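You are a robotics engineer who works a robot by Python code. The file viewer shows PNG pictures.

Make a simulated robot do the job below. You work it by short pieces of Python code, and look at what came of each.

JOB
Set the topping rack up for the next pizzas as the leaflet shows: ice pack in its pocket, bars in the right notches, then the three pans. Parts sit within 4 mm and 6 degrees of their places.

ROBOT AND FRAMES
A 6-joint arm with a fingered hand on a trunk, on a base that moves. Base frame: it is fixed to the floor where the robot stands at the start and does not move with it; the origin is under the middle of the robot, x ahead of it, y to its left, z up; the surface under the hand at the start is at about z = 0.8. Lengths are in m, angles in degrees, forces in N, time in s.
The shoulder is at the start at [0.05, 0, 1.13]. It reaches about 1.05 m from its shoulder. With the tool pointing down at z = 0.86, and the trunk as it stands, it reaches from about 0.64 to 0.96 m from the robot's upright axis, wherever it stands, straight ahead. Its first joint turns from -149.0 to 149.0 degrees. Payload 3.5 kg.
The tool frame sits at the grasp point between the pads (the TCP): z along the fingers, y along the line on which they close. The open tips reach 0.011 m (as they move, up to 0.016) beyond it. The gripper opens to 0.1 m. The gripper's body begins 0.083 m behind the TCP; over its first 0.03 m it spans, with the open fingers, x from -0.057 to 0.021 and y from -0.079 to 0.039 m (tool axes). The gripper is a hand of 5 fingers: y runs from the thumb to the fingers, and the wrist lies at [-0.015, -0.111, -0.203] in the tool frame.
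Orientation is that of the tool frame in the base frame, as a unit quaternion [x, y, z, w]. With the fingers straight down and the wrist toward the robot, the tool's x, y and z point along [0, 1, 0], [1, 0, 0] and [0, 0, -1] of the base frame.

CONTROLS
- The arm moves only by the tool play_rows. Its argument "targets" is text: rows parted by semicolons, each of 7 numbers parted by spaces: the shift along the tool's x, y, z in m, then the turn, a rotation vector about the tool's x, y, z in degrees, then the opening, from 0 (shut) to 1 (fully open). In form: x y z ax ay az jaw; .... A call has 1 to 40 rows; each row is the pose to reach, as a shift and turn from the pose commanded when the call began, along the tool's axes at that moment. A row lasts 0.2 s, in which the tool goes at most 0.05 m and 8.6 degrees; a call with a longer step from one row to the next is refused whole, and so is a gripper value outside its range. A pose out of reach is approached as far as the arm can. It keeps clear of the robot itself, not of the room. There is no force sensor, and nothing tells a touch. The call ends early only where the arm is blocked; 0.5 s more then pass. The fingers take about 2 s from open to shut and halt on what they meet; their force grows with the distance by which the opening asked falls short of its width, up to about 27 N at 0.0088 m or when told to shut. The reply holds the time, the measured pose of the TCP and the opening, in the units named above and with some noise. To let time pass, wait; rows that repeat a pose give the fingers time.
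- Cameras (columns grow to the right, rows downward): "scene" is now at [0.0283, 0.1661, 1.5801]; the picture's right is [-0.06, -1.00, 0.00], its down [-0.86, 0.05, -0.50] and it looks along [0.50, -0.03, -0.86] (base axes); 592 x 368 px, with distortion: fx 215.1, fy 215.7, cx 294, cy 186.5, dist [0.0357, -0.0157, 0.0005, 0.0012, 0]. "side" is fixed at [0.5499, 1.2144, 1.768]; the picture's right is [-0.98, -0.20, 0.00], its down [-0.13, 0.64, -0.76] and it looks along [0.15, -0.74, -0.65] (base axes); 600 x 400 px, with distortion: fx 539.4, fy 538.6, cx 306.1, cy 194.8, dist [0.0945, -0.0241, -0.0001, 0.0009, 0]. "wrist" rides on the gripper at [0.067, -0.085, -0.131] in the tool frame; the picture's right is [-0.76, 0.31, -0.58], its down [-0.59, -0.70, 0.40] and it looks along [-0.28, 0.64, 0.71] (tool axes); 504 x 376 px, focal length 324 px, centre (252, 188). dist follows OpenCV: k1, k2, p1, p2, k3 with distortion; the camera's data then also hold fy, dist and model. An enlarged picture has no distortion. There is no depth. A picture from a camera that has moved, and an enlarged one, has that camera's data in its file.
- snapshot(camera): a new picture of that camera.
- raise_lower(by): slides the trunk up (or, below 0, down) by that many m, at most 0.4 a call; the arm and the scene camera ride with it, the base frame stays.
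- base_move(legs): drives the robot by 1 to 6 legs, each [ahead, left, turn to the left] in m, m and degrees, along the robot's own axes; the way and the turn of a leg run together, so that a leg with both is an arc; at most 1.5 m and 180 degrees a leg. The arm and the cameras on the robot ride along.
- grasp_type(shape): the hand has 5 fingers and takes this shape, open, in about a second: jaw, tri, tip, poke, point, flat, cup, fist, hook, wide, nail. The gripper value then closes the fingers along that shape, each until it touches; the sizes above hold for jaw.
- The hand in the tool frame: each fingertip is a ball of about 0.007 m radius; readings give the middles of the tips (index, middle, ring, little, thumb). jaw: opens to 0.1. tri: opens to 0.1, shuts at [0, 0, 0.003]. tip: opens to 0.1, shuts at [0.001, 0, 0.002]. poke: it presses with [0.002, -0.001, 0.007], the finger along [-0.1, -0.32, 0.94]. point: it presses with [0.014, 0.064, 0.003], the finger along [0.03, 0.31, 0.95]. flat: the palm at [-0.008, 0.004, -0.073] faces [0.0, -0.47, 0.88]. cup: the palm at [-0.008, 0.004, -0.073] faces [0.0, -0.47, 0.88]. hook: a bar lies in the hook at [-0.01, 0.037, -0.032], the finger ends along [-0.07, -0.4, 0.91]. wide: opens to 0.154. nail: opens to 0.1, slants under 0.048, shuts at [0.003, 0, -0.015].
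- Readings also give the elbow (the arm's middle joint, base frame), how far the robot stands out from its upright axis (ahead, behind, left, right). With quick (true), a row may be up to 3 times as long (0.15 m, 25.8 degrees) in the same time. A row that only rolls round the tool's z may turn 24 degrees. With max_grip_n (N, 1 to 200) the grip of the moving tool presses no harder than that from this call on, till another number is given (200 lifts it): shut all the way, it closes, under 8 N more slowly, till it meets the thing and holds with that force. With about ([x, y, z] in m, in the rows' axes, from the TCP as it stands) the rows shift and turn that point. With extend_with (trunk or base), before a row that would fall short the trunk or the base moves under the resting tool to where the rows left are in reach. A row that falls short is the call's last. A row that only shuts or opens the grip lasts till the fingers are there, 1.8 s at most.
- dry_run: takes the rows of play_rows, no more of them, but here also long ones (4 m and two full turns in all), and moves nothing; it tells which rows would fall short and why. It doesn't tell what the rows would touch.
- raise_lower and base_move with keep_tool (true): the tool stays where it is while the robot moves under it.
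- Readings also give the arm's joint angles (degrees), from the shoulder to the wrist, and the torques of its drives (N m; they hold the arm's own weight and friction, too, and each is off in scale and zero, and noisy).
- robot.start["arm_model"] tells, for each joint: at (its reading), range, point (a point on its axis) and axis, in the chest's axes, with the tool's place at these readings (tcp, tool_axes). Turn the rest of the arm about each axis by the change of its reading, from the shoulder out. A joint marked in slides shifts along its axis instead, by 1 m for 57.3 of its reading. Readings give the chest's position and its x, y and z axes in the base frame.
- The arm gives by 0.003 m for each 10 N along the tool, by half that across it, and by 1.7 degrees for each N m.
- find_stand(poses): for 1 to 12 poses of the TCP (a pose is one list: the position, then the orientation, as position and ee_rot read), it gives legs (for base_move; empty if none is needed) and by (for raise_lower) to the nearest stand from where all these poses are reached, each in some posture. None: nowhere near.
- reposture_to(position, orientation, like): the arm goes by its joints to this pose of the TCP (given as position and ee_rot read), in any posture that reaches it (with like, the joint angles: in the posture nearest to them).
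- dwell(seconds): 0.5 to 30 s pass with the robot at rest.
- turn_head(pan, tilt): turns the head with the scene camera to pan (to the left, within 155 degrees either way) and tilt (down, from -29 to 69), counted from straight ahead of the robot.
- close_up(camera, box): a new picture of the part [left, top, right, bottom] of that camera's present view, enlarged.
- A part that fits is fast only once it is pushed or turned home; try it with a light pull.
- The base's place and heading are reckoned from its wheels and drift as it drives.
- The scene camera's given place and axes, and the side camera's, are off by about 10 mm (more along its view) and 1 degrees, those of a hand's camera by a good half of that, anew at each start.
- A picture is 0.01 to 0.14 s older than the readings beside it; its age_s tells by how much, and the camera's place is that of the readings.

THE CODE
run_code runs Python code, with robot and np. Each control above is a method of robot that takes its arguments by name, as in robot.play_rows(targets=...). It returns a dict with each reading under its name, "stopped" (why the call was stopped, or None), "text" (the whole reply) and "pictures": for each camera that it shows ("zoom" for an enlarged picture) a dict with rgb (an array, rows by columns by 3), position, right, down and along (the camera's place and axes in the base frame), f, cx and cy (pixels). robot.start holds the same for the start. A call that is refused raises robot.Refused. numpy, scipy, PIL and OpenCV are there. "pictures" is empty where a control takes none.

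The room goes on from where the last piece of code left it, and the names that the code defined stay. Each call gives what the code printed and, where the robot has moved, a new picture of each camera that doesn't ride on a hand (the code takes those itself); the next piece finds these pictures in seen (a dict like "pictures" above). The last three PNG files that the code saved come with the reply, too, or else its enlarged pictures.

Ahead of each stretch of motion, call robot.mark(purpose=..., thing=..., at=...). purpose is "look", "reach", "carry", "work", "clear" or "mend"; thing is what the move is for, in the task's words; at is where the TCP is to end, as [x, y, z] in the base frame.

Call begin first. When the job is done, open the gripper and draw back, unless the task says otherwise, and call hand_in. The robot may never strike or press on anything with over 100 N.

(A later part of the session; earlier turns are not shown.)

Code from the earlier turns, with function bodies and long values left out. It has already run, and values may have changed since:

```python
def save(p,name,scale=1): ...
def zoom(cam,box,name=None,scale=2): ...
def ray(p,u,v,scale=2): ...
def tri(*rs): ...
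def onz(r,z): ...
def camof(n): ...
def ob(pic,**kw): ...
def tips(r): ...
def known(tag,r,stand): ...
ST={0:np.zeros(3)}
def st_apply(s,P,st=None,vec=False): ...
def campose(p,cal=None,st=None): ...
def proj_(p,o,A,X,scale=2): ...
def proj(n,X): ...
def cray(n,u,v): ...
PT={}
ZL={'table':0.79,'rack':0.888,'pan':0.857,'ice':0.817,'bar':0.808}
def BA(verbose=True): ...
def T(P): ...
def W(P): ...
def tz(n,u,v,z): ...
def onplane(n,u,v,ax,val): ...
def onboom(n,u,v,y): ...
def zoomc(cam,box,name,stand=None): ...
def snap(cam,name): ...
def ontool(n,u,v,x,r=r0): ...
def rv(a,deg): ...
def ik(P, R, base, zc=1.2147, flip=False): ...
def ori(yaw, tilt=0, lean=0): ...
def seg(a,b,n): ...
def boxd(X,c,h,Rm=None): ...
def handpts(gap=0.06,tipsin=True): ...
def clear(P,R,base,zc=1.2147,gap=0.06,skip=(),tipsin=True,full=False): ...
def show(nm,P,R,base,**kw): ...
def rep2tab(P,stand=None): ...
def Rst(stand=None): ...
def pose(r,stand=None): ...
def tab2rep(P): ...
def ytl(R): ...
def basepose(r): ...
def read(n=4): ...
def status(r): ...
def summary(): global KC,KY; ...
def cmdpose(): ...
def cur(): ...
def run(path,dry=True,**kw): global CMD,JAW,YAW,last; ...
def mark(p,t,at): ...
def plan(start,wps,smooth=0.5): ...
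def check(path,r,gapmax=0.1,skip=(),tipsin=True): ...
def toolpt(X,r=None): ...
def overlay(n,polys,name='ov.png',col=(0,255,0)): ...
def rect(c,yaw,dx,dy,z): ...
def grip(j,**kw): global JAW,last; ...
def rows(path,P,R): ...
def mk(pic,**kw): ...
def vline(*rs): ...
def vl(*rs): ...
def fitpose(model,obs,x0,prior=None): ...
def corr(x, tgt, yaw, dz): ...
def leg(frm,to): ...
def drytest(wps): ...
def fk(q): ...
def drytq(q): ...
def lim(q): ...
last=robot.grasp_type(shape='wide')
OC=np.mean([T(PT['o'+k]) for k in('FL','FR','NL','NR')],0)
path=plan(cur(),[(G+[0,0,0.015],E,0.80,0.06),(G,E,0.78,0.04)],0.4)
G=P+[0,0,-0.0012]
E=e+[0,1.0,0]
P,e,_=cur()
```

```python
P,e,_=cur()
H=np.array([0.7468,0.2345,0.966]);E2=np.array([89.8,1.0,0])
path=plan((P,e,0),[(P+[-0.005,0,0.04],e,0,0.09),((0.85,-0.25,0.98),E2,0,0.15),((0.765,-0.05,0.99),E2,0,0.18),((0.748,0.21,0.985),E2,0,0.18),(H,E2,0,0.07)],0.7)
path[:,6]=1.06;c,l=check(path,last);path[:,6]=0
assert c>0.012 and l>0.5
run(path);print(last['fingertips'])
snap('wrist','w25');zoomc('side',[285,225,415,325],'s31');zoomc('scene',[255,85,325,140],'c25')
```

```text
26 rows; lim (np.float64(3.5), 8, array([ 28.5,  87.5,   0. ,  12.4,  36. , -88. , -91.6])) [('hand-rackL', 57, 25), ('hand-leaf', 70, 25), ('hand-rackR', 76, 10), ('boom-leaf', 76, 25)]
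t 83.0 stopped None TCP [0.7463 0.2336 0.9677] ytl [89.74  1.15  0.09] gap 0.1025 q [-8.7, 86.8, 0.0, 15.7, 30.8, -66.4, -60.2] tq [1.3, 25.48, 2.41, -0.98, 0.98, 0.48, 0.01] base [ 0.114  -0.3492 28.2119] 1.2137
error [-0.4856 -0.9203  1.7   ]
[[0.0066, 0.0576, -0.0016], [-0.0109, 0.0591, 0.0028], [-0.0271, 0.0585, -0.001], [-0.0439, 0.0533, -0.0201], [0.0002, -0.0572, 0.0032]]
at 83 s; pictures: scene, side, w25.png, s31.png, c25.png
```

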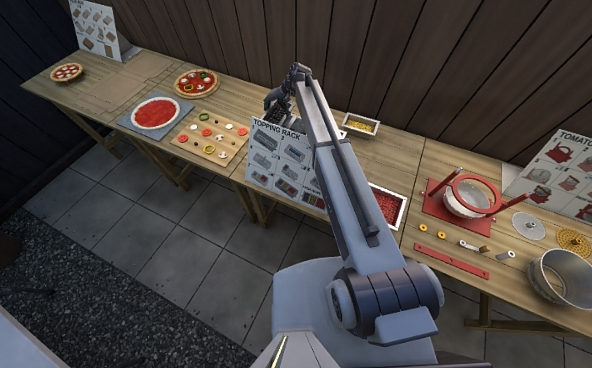

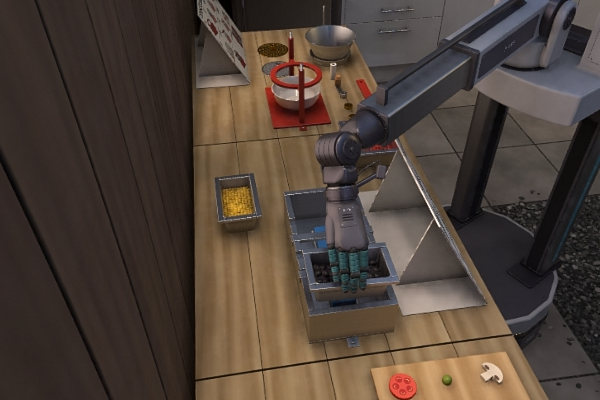

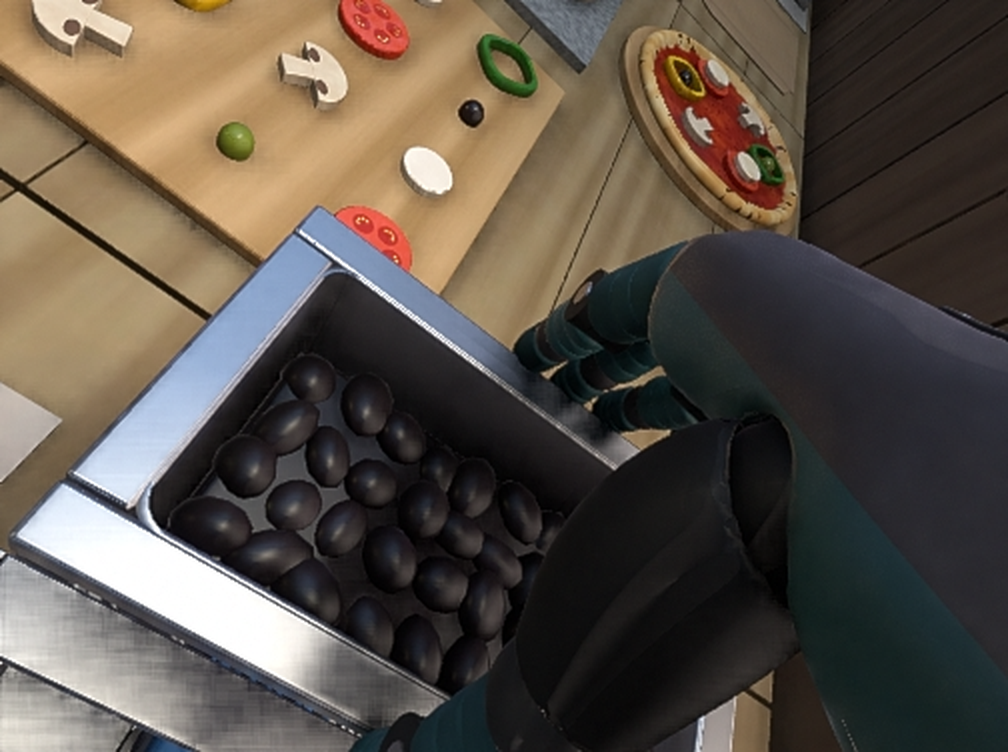

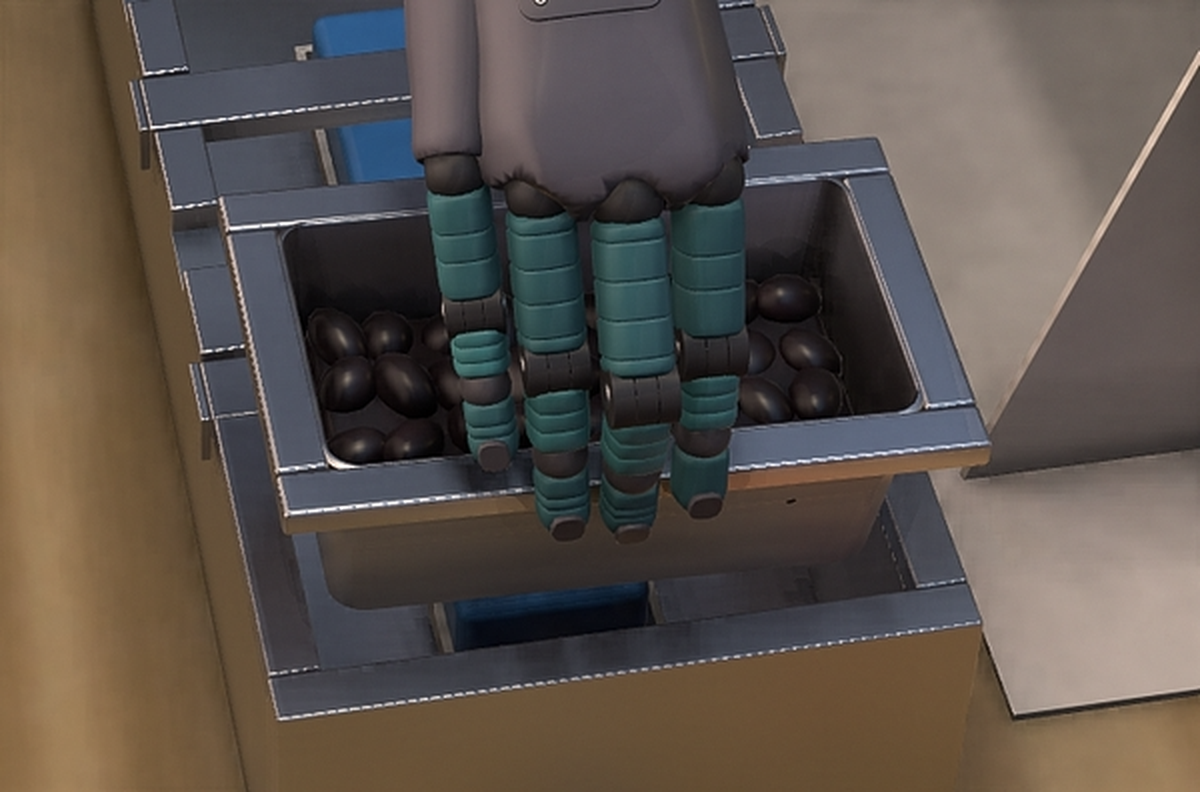

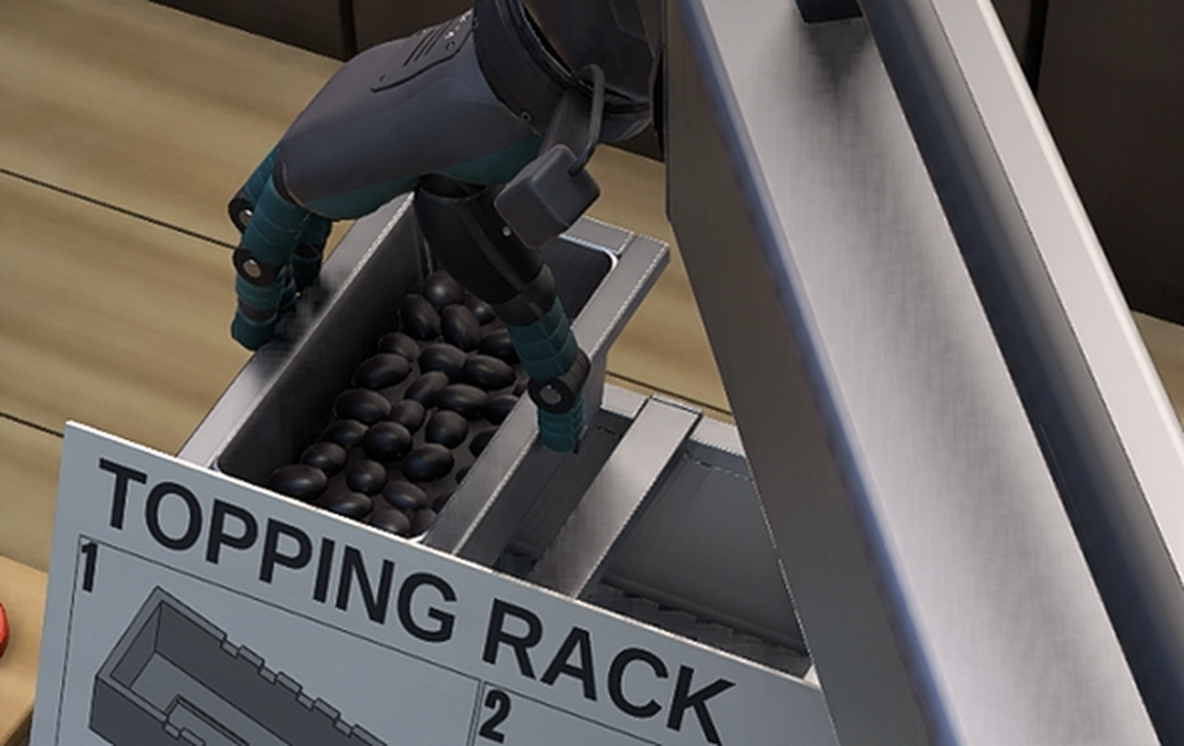

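```python
def pan(w): return {f+l:np.array([0.0875*(1 if f=='F' else -1),w/2*(1 if l=='L' else -1),0]) for f in'FN' for l in'LR'}
PS=pan(0.1055);PR=pan(0.160)
o=mk('s31',FR=(219,198),FL=(283,519),NR=(879,138),NL=(990,443))+mk('w25',NL=(319,205),NR=(9,537))+mk('c25',FR=(668,243))
xo=fitpose(PS,o,[0.752,0.233,0.969,0,0,0]);status(last)
print('bar1',[tz('s27',*uv,ZL['rack']) for uv in[(256,623),(268,686),(1010,528),(1031,589)]])
print('bar2',[tz('s27',*uv,ZL['rack']) for uv in[(189,310),(199,365),(895,226),(914,279)]])
print([T(PT[k]) for k in('kFL','kNL','kFR','kNR')],tz('s6',338,428,ZL['rack']),tz('s6',990,339,ZL['rack']))
print('check',tz('w25',235,141,0.8205),T(PT['gol']))
```

```text
pose [ 0.753   0.2342  0.9661 -0.6038 -1.8332 -0.369 ] sd [0.0002 0.0002 0.0003 0.1237 0.2086 0.3312] res [ 0.5 -0.4  1.8 -0.9 -0.6 -1.1  1.2  0.3  0.6  1.3  1.8  0.2  0.   1.2]
t 83.0 stopped None TCP [0.7463 0.2336 0.9677] ytl [89.74  1.15  0.09] gap 0.1025 q [-8.7, 86.8, 0.0, 15.7, 30.8, -66.4, -60.2] tq [1.3, 25.48, 2.41, -0.98, 0.98, 0.48, 0.01] base [ 0.114  -0.3492 28.2119] 1.2137
bar1 [array([0.8466, 0.1709, 0.8953]), array([0.8469, 0.1911, 0.8953]), array([0.6569, 0.1715, 0.8953]), array([0.6573, 0.1919, 0.8953])]
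bar2 [array([0.847 , 0.0616, 0.8953]), array([0.8474, 0.0818, 0.8953]), array([0.6572, 0.0618, 0.8953]), array([0.6575, 0.0821, 0.8953])]
[array([0.8434, 0.2899, 0.8952]), array([0.6619, 0.2904, 0.8954]), array([ 0.8421, -0.0935,  0.8954]), array([ 0.66  , -0.0928,  0.8954])] [0.8305 0.2765 0.8953] [0.6747 0.2769 0.8953]
check [0.5974 0.4186 0.8205] [0.5983 0.4219 0.8179]
at 83 s; pictures: none, as the robot has not moved
```

```python
G,E=corr(xo,(0.7526,0.2345),-0.15,-0.012);E=E+[0,0,1.6]
G2=G.copy();G2[2]=0.9055
path=plan(cur(),[(G,E,0,0.04,6),(G2+[0,0,0.012],E,0,0.06),(G2,E,0,0.025)],0.3)
path[:,6]=1.06;check(path,last,tipsin=False);path[:,6]=0
mark('carry','olive pan',G2)
run(path,dry=False);print(last['fingertips'])
snap('wrist','w26');zoomc('side',[285,245,415,335],'s32')
```

```text
9 rows; lim (np.float64(13.1), 8, array([ -8.4,  82.2,   0. ,  16.4,  32.8, -64. , -63. ])) [('boom-leaf', 31, 8), ('hand-leaf', 63, 5), ('hand-gus', 65, 8), ('hand-rackL', 76, 8)]
t 85.2 stopped None TCP [0.7475 0.2339 0.9063] ytl [90.09  0.94  1.22] gap 0.1034 q [-8.4, 82.2, 0.0, 16.4, 32.7, -63.8, -63.2] tq [1.23, 25.74, 2.28, -2.97, 0.88, 0.39, 0.07] base [ 0.114  -0.3492 28.2119] 1.2137
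error [ 1.0715 -0.8565  0.8   ]
[[0.0066, 0.0576, -0.0016], [-0.0105, 0.059, 0.0019], [-0.0271, 0.0585, -0.001], [-0.0439, 0.0533, -0.0201], [0.0002, -0.0572, 0.0032]]
at 85 s; pictures: scene, side, w26.png, s32.png
```

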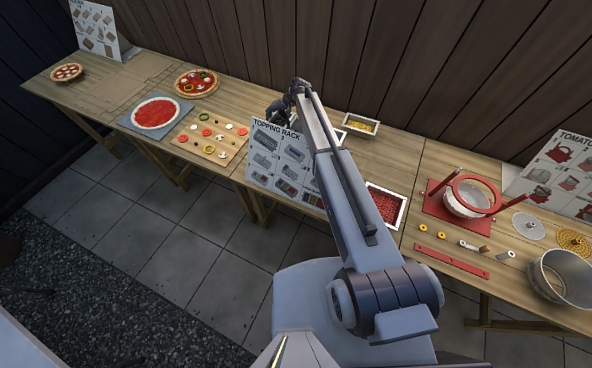

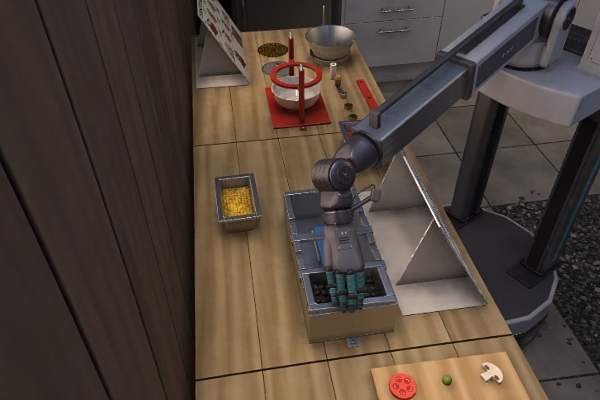

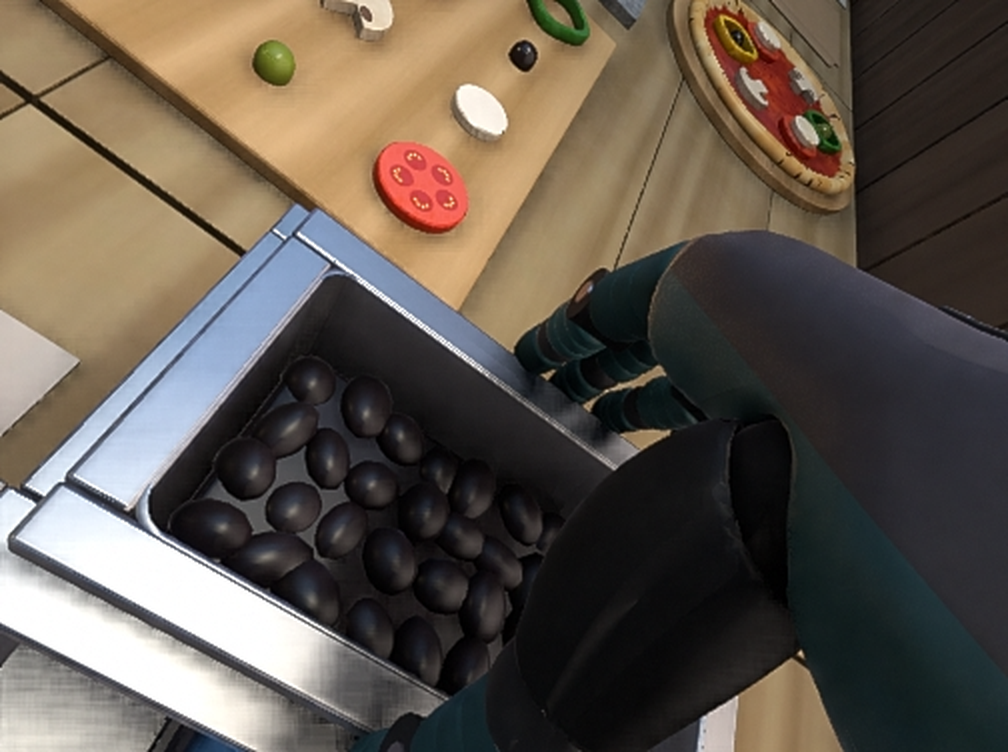

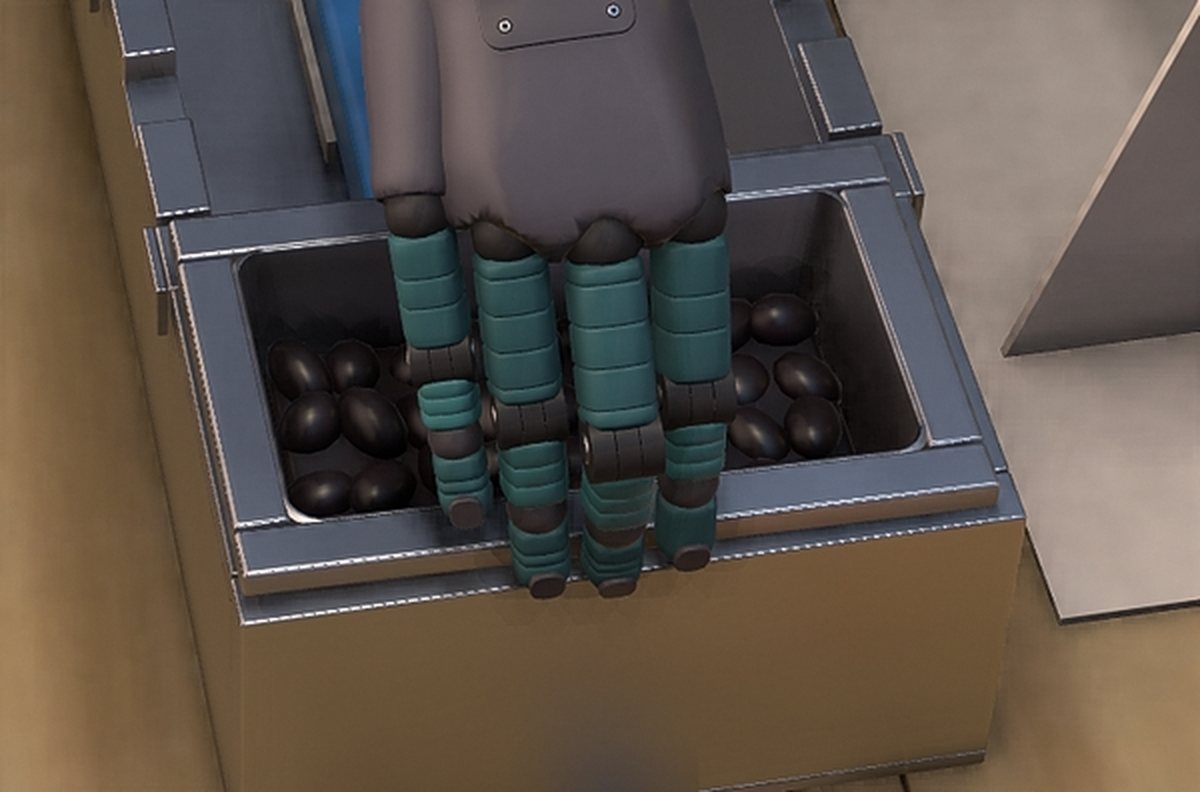

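```python
o=mk('s32',FR=(171,224),FL=(243,580),NR=(875,144),NL=(998,485))+mk('w26',NL=(318,209),NR=(9,541))
xo=fitpose(PS,o,[0.752,0.233,0.905,0,0,0])
print('wrist check',tz('w26',296,204,ZL['rack']),T(PT['kNL']));print([rep2tab(t) for t in tips(last)])
```

```text
pose [ 0.7547  0.2325  0.9039 -0.3024 -0.784  -0.2344] sd [0.0002 0.0004 0.0005 0.1954 0.3221 0.3663] res [-0.5  0.4  0.1 -0.5  0.4 -0.2  0.3 -0.3 -0.3  0.7  0.3 -0.5]
wrist check [0.6611 0.2891 0.8953] [0.6619 0.2904 0.8954]
[array([0.7408, 0.2915, 0.9071]), array([0.7578, 0.2929, 0.9032]), array([0.7745, 0.2924, 0.9058]), array([0.7917, 0.2876, 0.9246]), array([0.7473, 0.1766, 0.904 ])]
at 85 s; pictures: none, as the robot has not moved
```

```python
P,e,_=cur();G=P+[-0.0018,0.0015,-0.0018]
run(np.array([[*(P+G)/2,*e,0],[*G,*e,0],[*G,*e,0]]),dry=False)
mark('clear','olive pan',G+[0,0,0.05])
grip(0.76)
snap('wrist','w27');zoomc('side',[285,245,415,335],'s33')
```

```text
t 85.9 stopped None TCP [0.7447 0.2354 0.9047] ytl [90.09  0.94  1.22] gap 0.1035 q [-8.5, 82.1, 0.0, 16.3, 32.7, -63.6, -63.1] tq [0.96, 24.85, 2.22, -3.13, 0.92, 0.38, 0.02] base [ 0.114  -0.3492 28.2119] 1.2137
error [ 0.1204 -0.8727  1.    ]
t 87.3 stopped None TCP [0.7471 0.235  0.9059] ytl [90.2   1.21  1.63] gap 0.1171 q [-8.5, 82.2, 0.0, 16.4, 32.6, -64.1, -62.7] tq [0.98, 22.33, 2.32, -2.87, 0.63, 0.2, 0.02] base [ 0.1137 -0.3494 28.2119] 1.2137
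[[0.0063, 0.0644, -0.0051], [-0.011, 0.0654, -0.0008], [-0.0267, 0.0652, -0.0054], [-0.044, 0.0602, -0.0259], [-0.0007, -0.0652, -0.0028]]
at 87 s; pictures: scene, side, w27.png, s33.png
```

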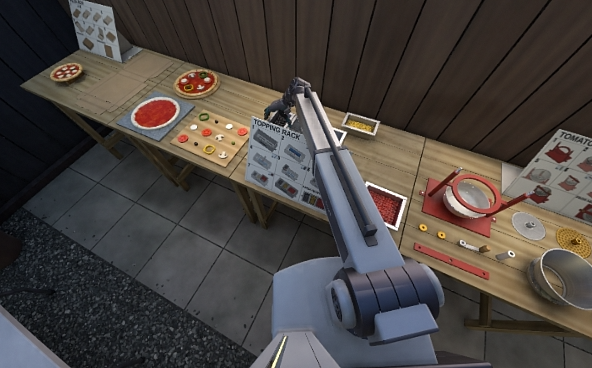

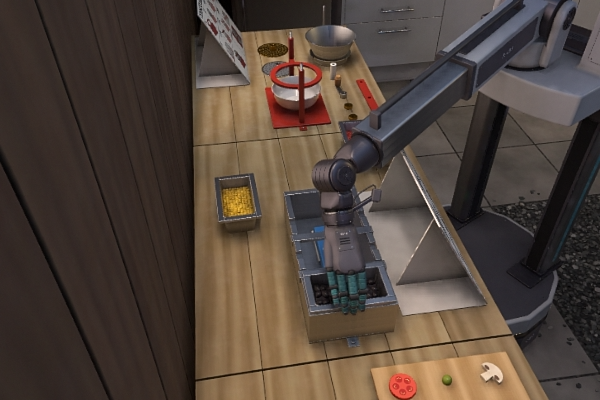

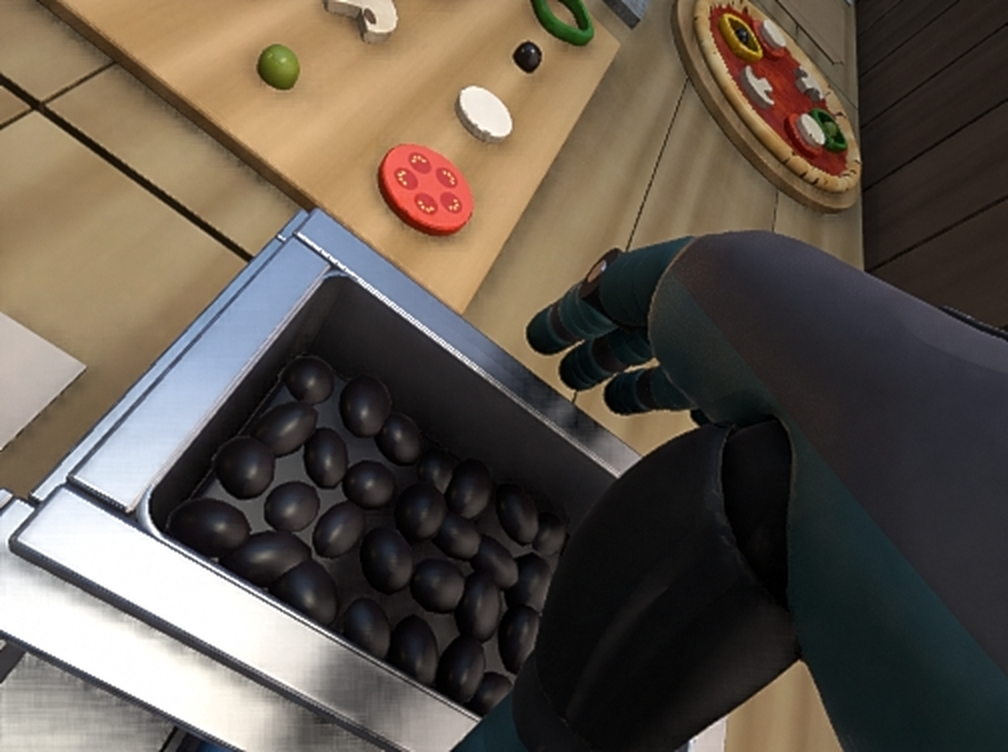

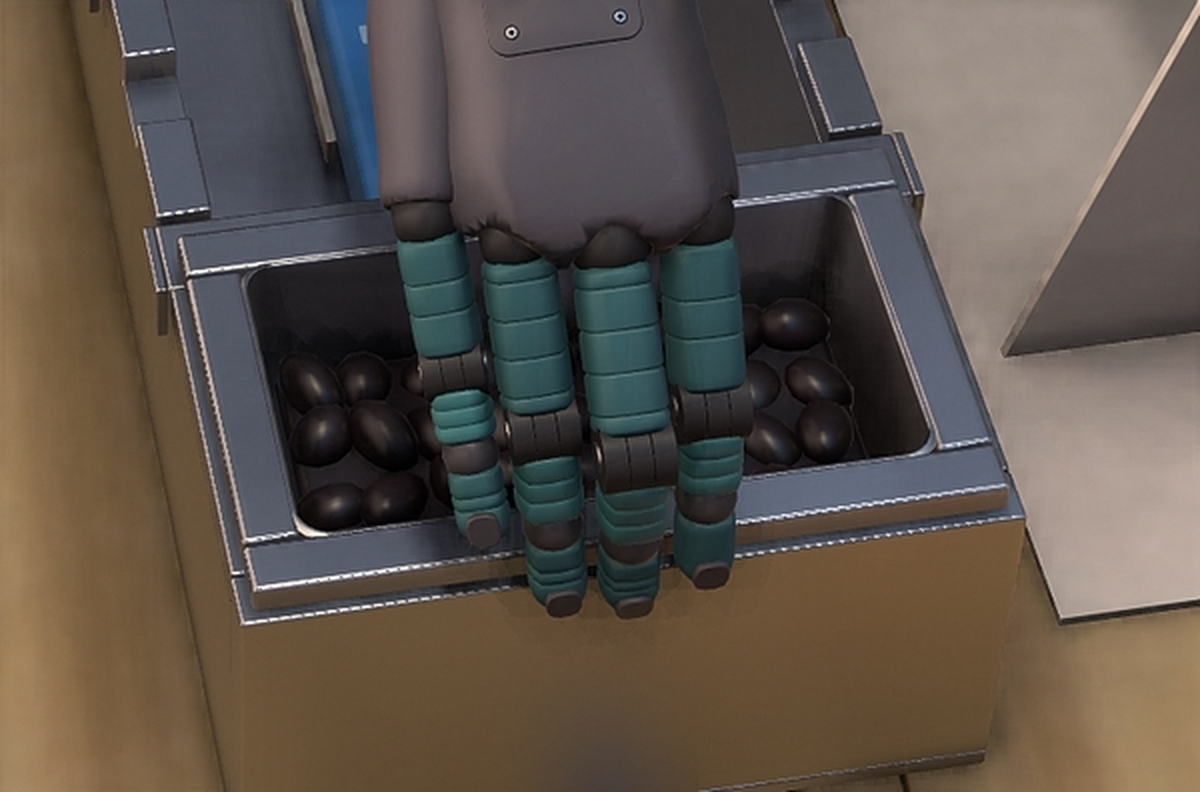

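```python
K=np.array([tz('s33',*uv,0.9023) for uv in[(180,238),(253,592),(884,147),(1008,487)]]);print('olive pan',K,K.mean(0))
CC=np.mean([T(PT['c'+k]) for k in('FL','FR','NL','NR')],0);print(CC)
P,e,_=cur()
G=np.array([CC[0]+0.0005,CC[1]+0.0075,0.8612]);E=(1.3,1.0,0)
path=plan((P,e,0.76),[(P+[0,0,0.04],e,0.78,0.13),((0.90,-0.04,0.965),(20,1,0),0.78,0.2),(G+[0,0,0.05],E,0.78,0.17),(G,E,0.78,0.06)])
c,l=check(path,last,gapmax=0.154,tipsin=False);assert c>0.012 and l>1
print('tips',check(path[2:],last,gapmax=0.154))
mark('reach','corn pan',G)
assert run(path) is not None
print([rep2tab(t) for t in tips(last)])
snap('wrist','w28');zoomc('side',[195,155,295,240],'s34')
```

```text
olive pan [[0.8397 0.1812 0.9023]
 [0.8405 0.2868 0.9023]
 [0.665  0.1811 0.9023]
 [0.6655 0.2867 0.9023]] [0.7527 0.234  0.9023]
[ 0.9591 -0.1325  0.8652]
21 rows; lim (np.float64(13.3), 0, array([ -8.6,  82.5,   0. ,  16.3,  32.6, -64.2, -62.7])) [('boom-leaf', 17, 20), ('hand-leaf', 62, 1), ('hand-rackF', 63, 20), ('hand-rackR', 64, 20)]
19 rows; lim (np.float64(16.5), 0, array([ -7.7,  84.6,   0. ,  15.7,  31.4, -64.7, -59.2])) [('boom-leaf', 17, 18), ('hand-rackL', 29, 0), ('hand-rackF', 38, 11), ('hand-rackR', 38, 11)]
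tips (np.float64(0.017036601929670644), np.float64(16.5))
t 92.5 stopped None TCP [ 0.96   -0.1258  0.8616] ytl [ 1.28  0.92 -0.07] gap 0.1178 q [13.3, 78.4, 0.0, 14.5, -11.7, -43.7, 19.6] tq [0.79, 21.66, 2.32, -5.28, -0.22, 0.67, 0.05] base [ 0.114  -0.3491 28.2119] 1.2141
error [ 0.4146 -0.7517  0.4   ]
[array([ 1.0245, -0.1183,  0.8674]), array([ 1.0266, -0.1355,  0.8631]), array([ 1.0278, -0.1513,  0.8649]), array([ 1.0226, -0.1689,  0.8877]), array([ 0.8919, -0.1275,  0.8644])]
at 93 s; pictures: scene, side, w28.png, s34.png
```

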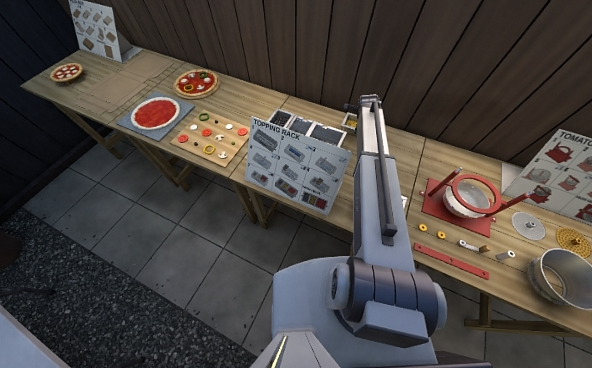

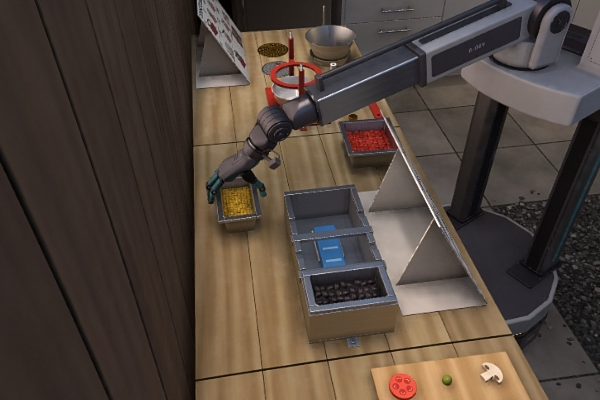

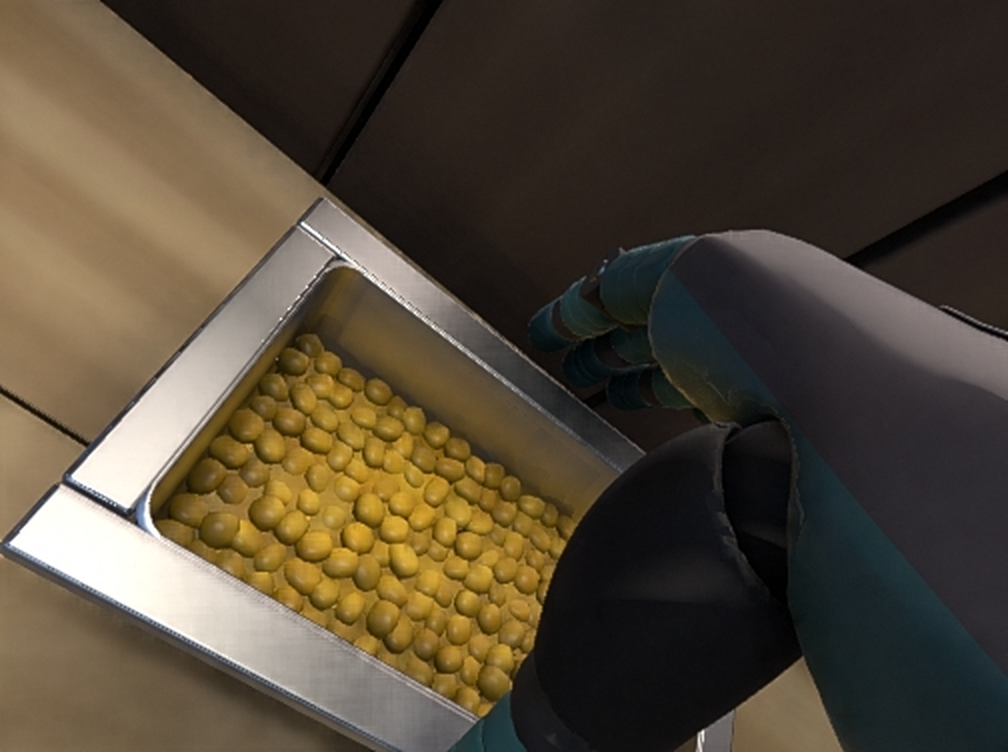

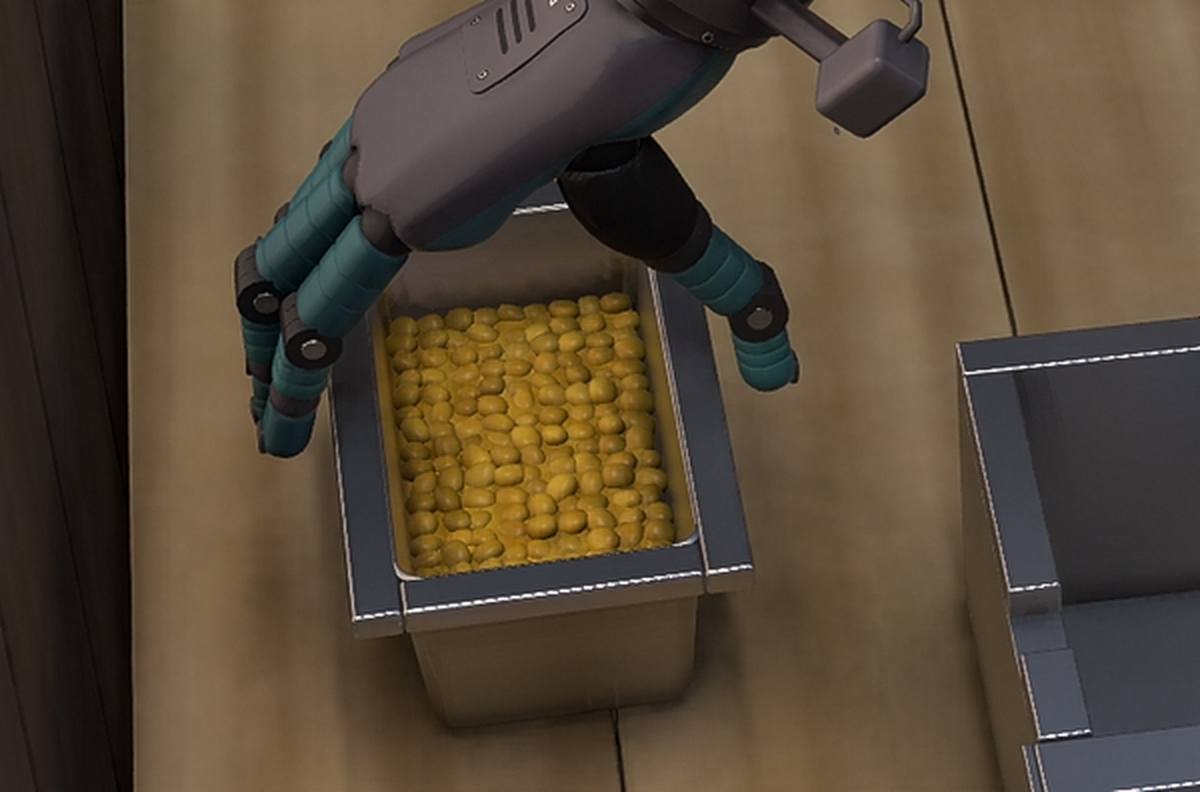

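```python
grip(0);tp=np.array([rep2tab(t) for t in tips(last)]);print(tp)
assert 0.098<last['finger_gap']<0.108 and 0.857<tp[4,2]<0.8635 and 0.856<tp[1,2]<0.8625
P,e,_=cur()
H=np.array([0.7455,0.1265,0.967]);E2=np.array([89.9,1.0,0])
path=plan((P,e,0),[(P+[0,0,0.025],e,0,0.05),(P+[-0.005,0.005,0.09],e,0,0.14),((0.92,-0.08,0.99),(22,1,0),0,0.16),((0.755,0.11,0.99),E2,0,0.17),(H,E2,0,0.07)],0.6)
path[:,6]=1.06;c,l=check(path,last);path[:,6]=0
assert c>0.012 and l>0.5
mark('carry','corn pan',[0.7455,0.1255,0.908])
assert run(path) is not None
print(last['fingertips'])
snap('wrist','w29');zoomc('side',[278,195,408,295],'s35');zoomc('scene',[270,90,340,145],'c26')
```

```text
t 93.8 stopped None TCP [ 0.9589 -0.1249  0.8631] ytl [ 1.28  0.83 -0.  ] gap 0.1025 q [13.3, 78.4, 0.0, 14.5, -11.6, -43.8, 19.5] tq [1.05, 21.17, 2.28, -3.0, -0.11, 0.85, 0.0] base [ 0.1136 -0.3492 28.2119] 1.2141
[[0.0063, 0.0564, -0.0002], [-0.011, 0.0575, 0.0028], [-0.0267, 0.0585, 0.0], [-0.043, 0.0496, -0.0196], [-0.0001, -0.0598, 0.0018]]
[[ 1.0152 -0.1173  0.8625]
 [ 1.0166 -0.1346  0.8595]
 [ 1.018  -0.1502  0.8623]
 [ 1.0098 -0.1667  0.882 ]
 [ 0.8991 -0.1263  0.8622]]
22 rows; lim (np.float64(16.4), 18, array([ -0.4,  87.7,   0. ,  12.2,  32.7, -71.1, -66.6])) [('boom-leaf', 18, 0), ('hand-rackF', 55, 2), ('hand-rackR', 55, 2), ('hand-wall', 61, 0)]
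t 98.7 stopped None TCP [0.7467 0.128  0.9675] ytl [89.63  1.17 -0.02] gap 0.1003 q [-1.7, 86.6, 0.0, 12.3, 32.6, -70.0, -66.6] tq [0.59, 23.03, 2.32, -1.18, 1.03, 0.42, 0.07] base [ 0.1143 -0.3495 28.2119] 1.2143
error [1.2337 1.5258 0.5   ]
[[0.0056, 0.058, -0.0009], [-0.0118, 0.0581, 0.0042], [-0.0267, 0.0585, 0.0], [-0.043, 0.0496, -0.0196], [-0.0007, -0.0574, 0.003]]
at 99 s; pictures: scene, side, w29.png, s35.png, c26.png
```

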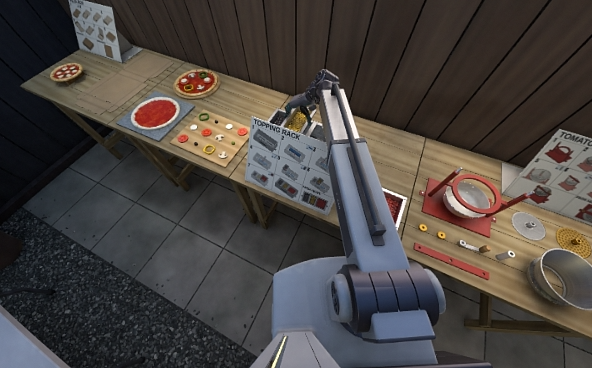

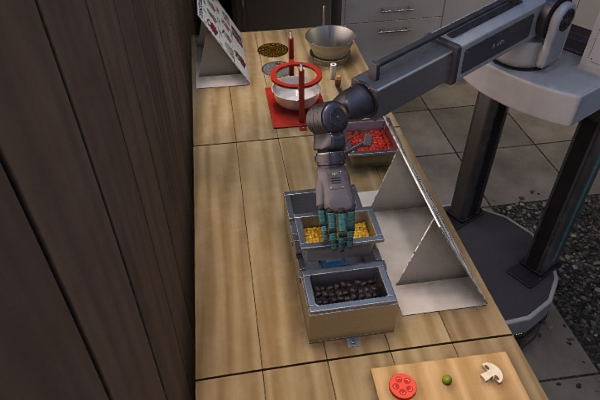

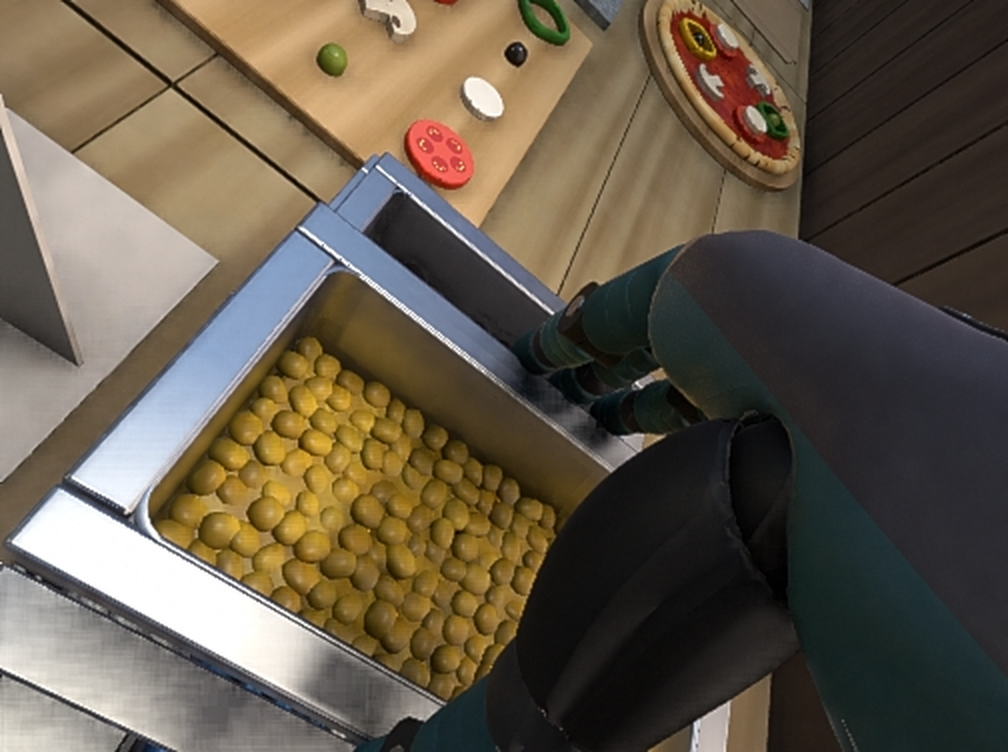

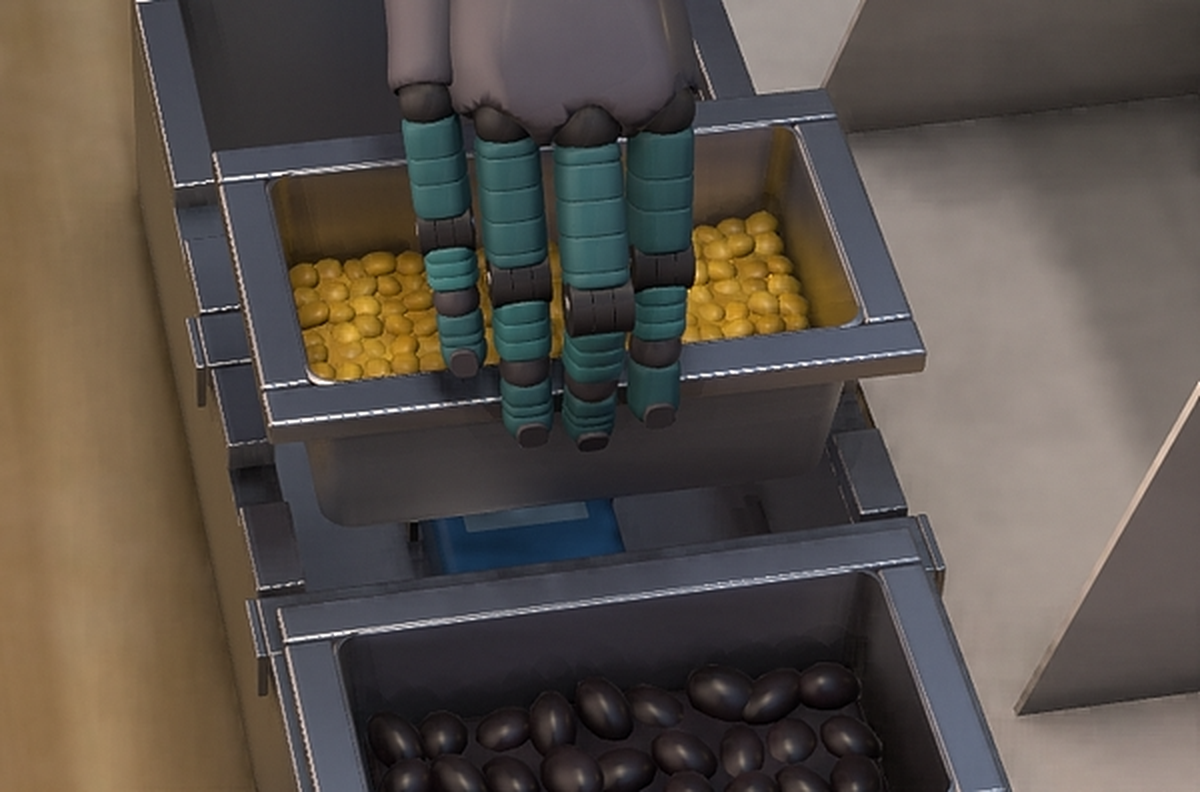

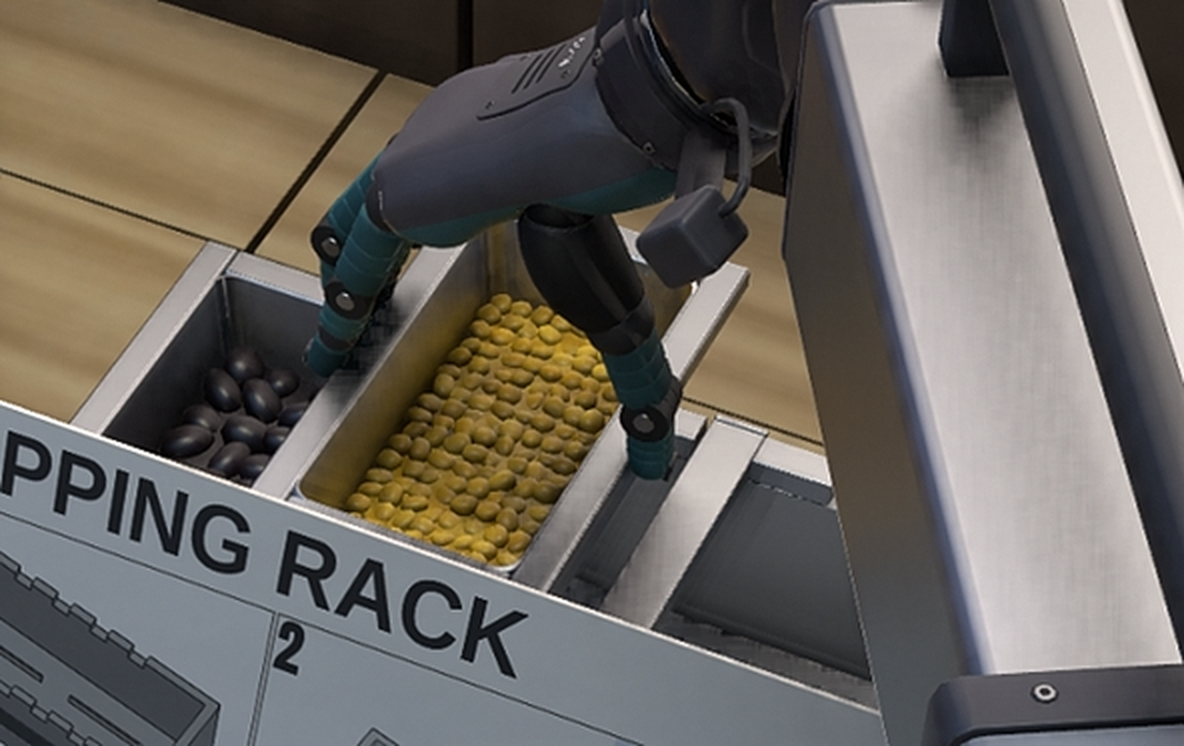

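```python
o=mk('s35',FR=(213,153),FL=(268,426),NR=(826,88),NL=(926,353))+mk('w29',NL=(322,201),NR=(5,541))+mk('c26',FR=(749,270))
xc=fitpose(PS,o,[0.752,0.126,0.967,0,0,0])
print('wrist check',tz('w29',386,152,0.9023),'scene check',tz('c26',209,241,0.9023));print([rep2tab(t) for t in tips(last)])
```

```text
pose [ 0.753   0.125   0.9682 -0.6705 -0.1654 -0.0722] sd [0.0002 0.0002 0.0003 0.1261 0.2013 0.3196] res [-0.3 -0.2  0.6  0.2  0.5  0.2 -0.2 -0.3 -0.1  0.   0.4  0.1  0.4  0. ]
wrist check [0.6653 0.2875 0.9023] scene check [0.8409 0.2871 0.9023]
[array([0.7415, 0.1861, 0.9672]), array([0.7589, 0.186 , 0.9621]), array([0.7738, 0.1863, 0.9663]), array([0.79  , 0.1777, 0.9861]), array([0.7471, 0.0706, 0.9657])]
at 99 s; pictures: none, as the robot has not moved
```

```python
G,E=corr(xc,(0.7518,0.1243),-0.15,-0.012)
G2=G.copy();G2[2]=0.9082;E2=E+[0,-5.2,0]
path=plan(cur(),[(G,E,0,0.04,6),(G2+[0,0,0.010],E2,0,0.055),(G2,E2,0,0.022)],0.3)
path[:,6]=1.06;c,l=check(path,last,tipsin=False);path[:,6]=0
assert c>0.012
mark('carry','corn pan',G2)
run(path,dry=False);print(last['fingertips'])
snap('wrist','w30');zoomc('side',[278,205,408,295],'s36');zoomc('scene',[270,95,340,145],'c27')
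```

```text
9 rows; lim (np.float64(17.6), 0, array([ -1.6,  86.3,   0. ,  12.3,  32.9, -69.8, -67.3])) [('boom-leaf', 25, 8), ('hand-gus', 56, 8), ('hand-leaf', 57, 4), ('hand-rackN', 77, 8)]
t 100.8 stopped None TCP [0.7439 0.1269 0.9096] ytl [90.35 -4.07 -0.07] gap 0.1003 q [-0.2, 80.8, 0.0, 12.2, 39.9, -64.8, -74.2] tq [1.36, 22.66, 2.2, -4.52, 1.08, 0.24, 0.02] base [ 0.1143 -0.3495 28.2119] 1.2143
error [-0.3593  1.0939  1.4   ]
[[0.006, 0.0572, -0.0012], [-0.0108, 0.0569, 0.0039], [-0.0267, 0.0585, 0.0], [-0.043, 0.0496, -0.0196], [-0.0007, -0.0574, 0.003]]
at 101 s; pictures: scene, side, w30.png, s36.png, c27.png
```

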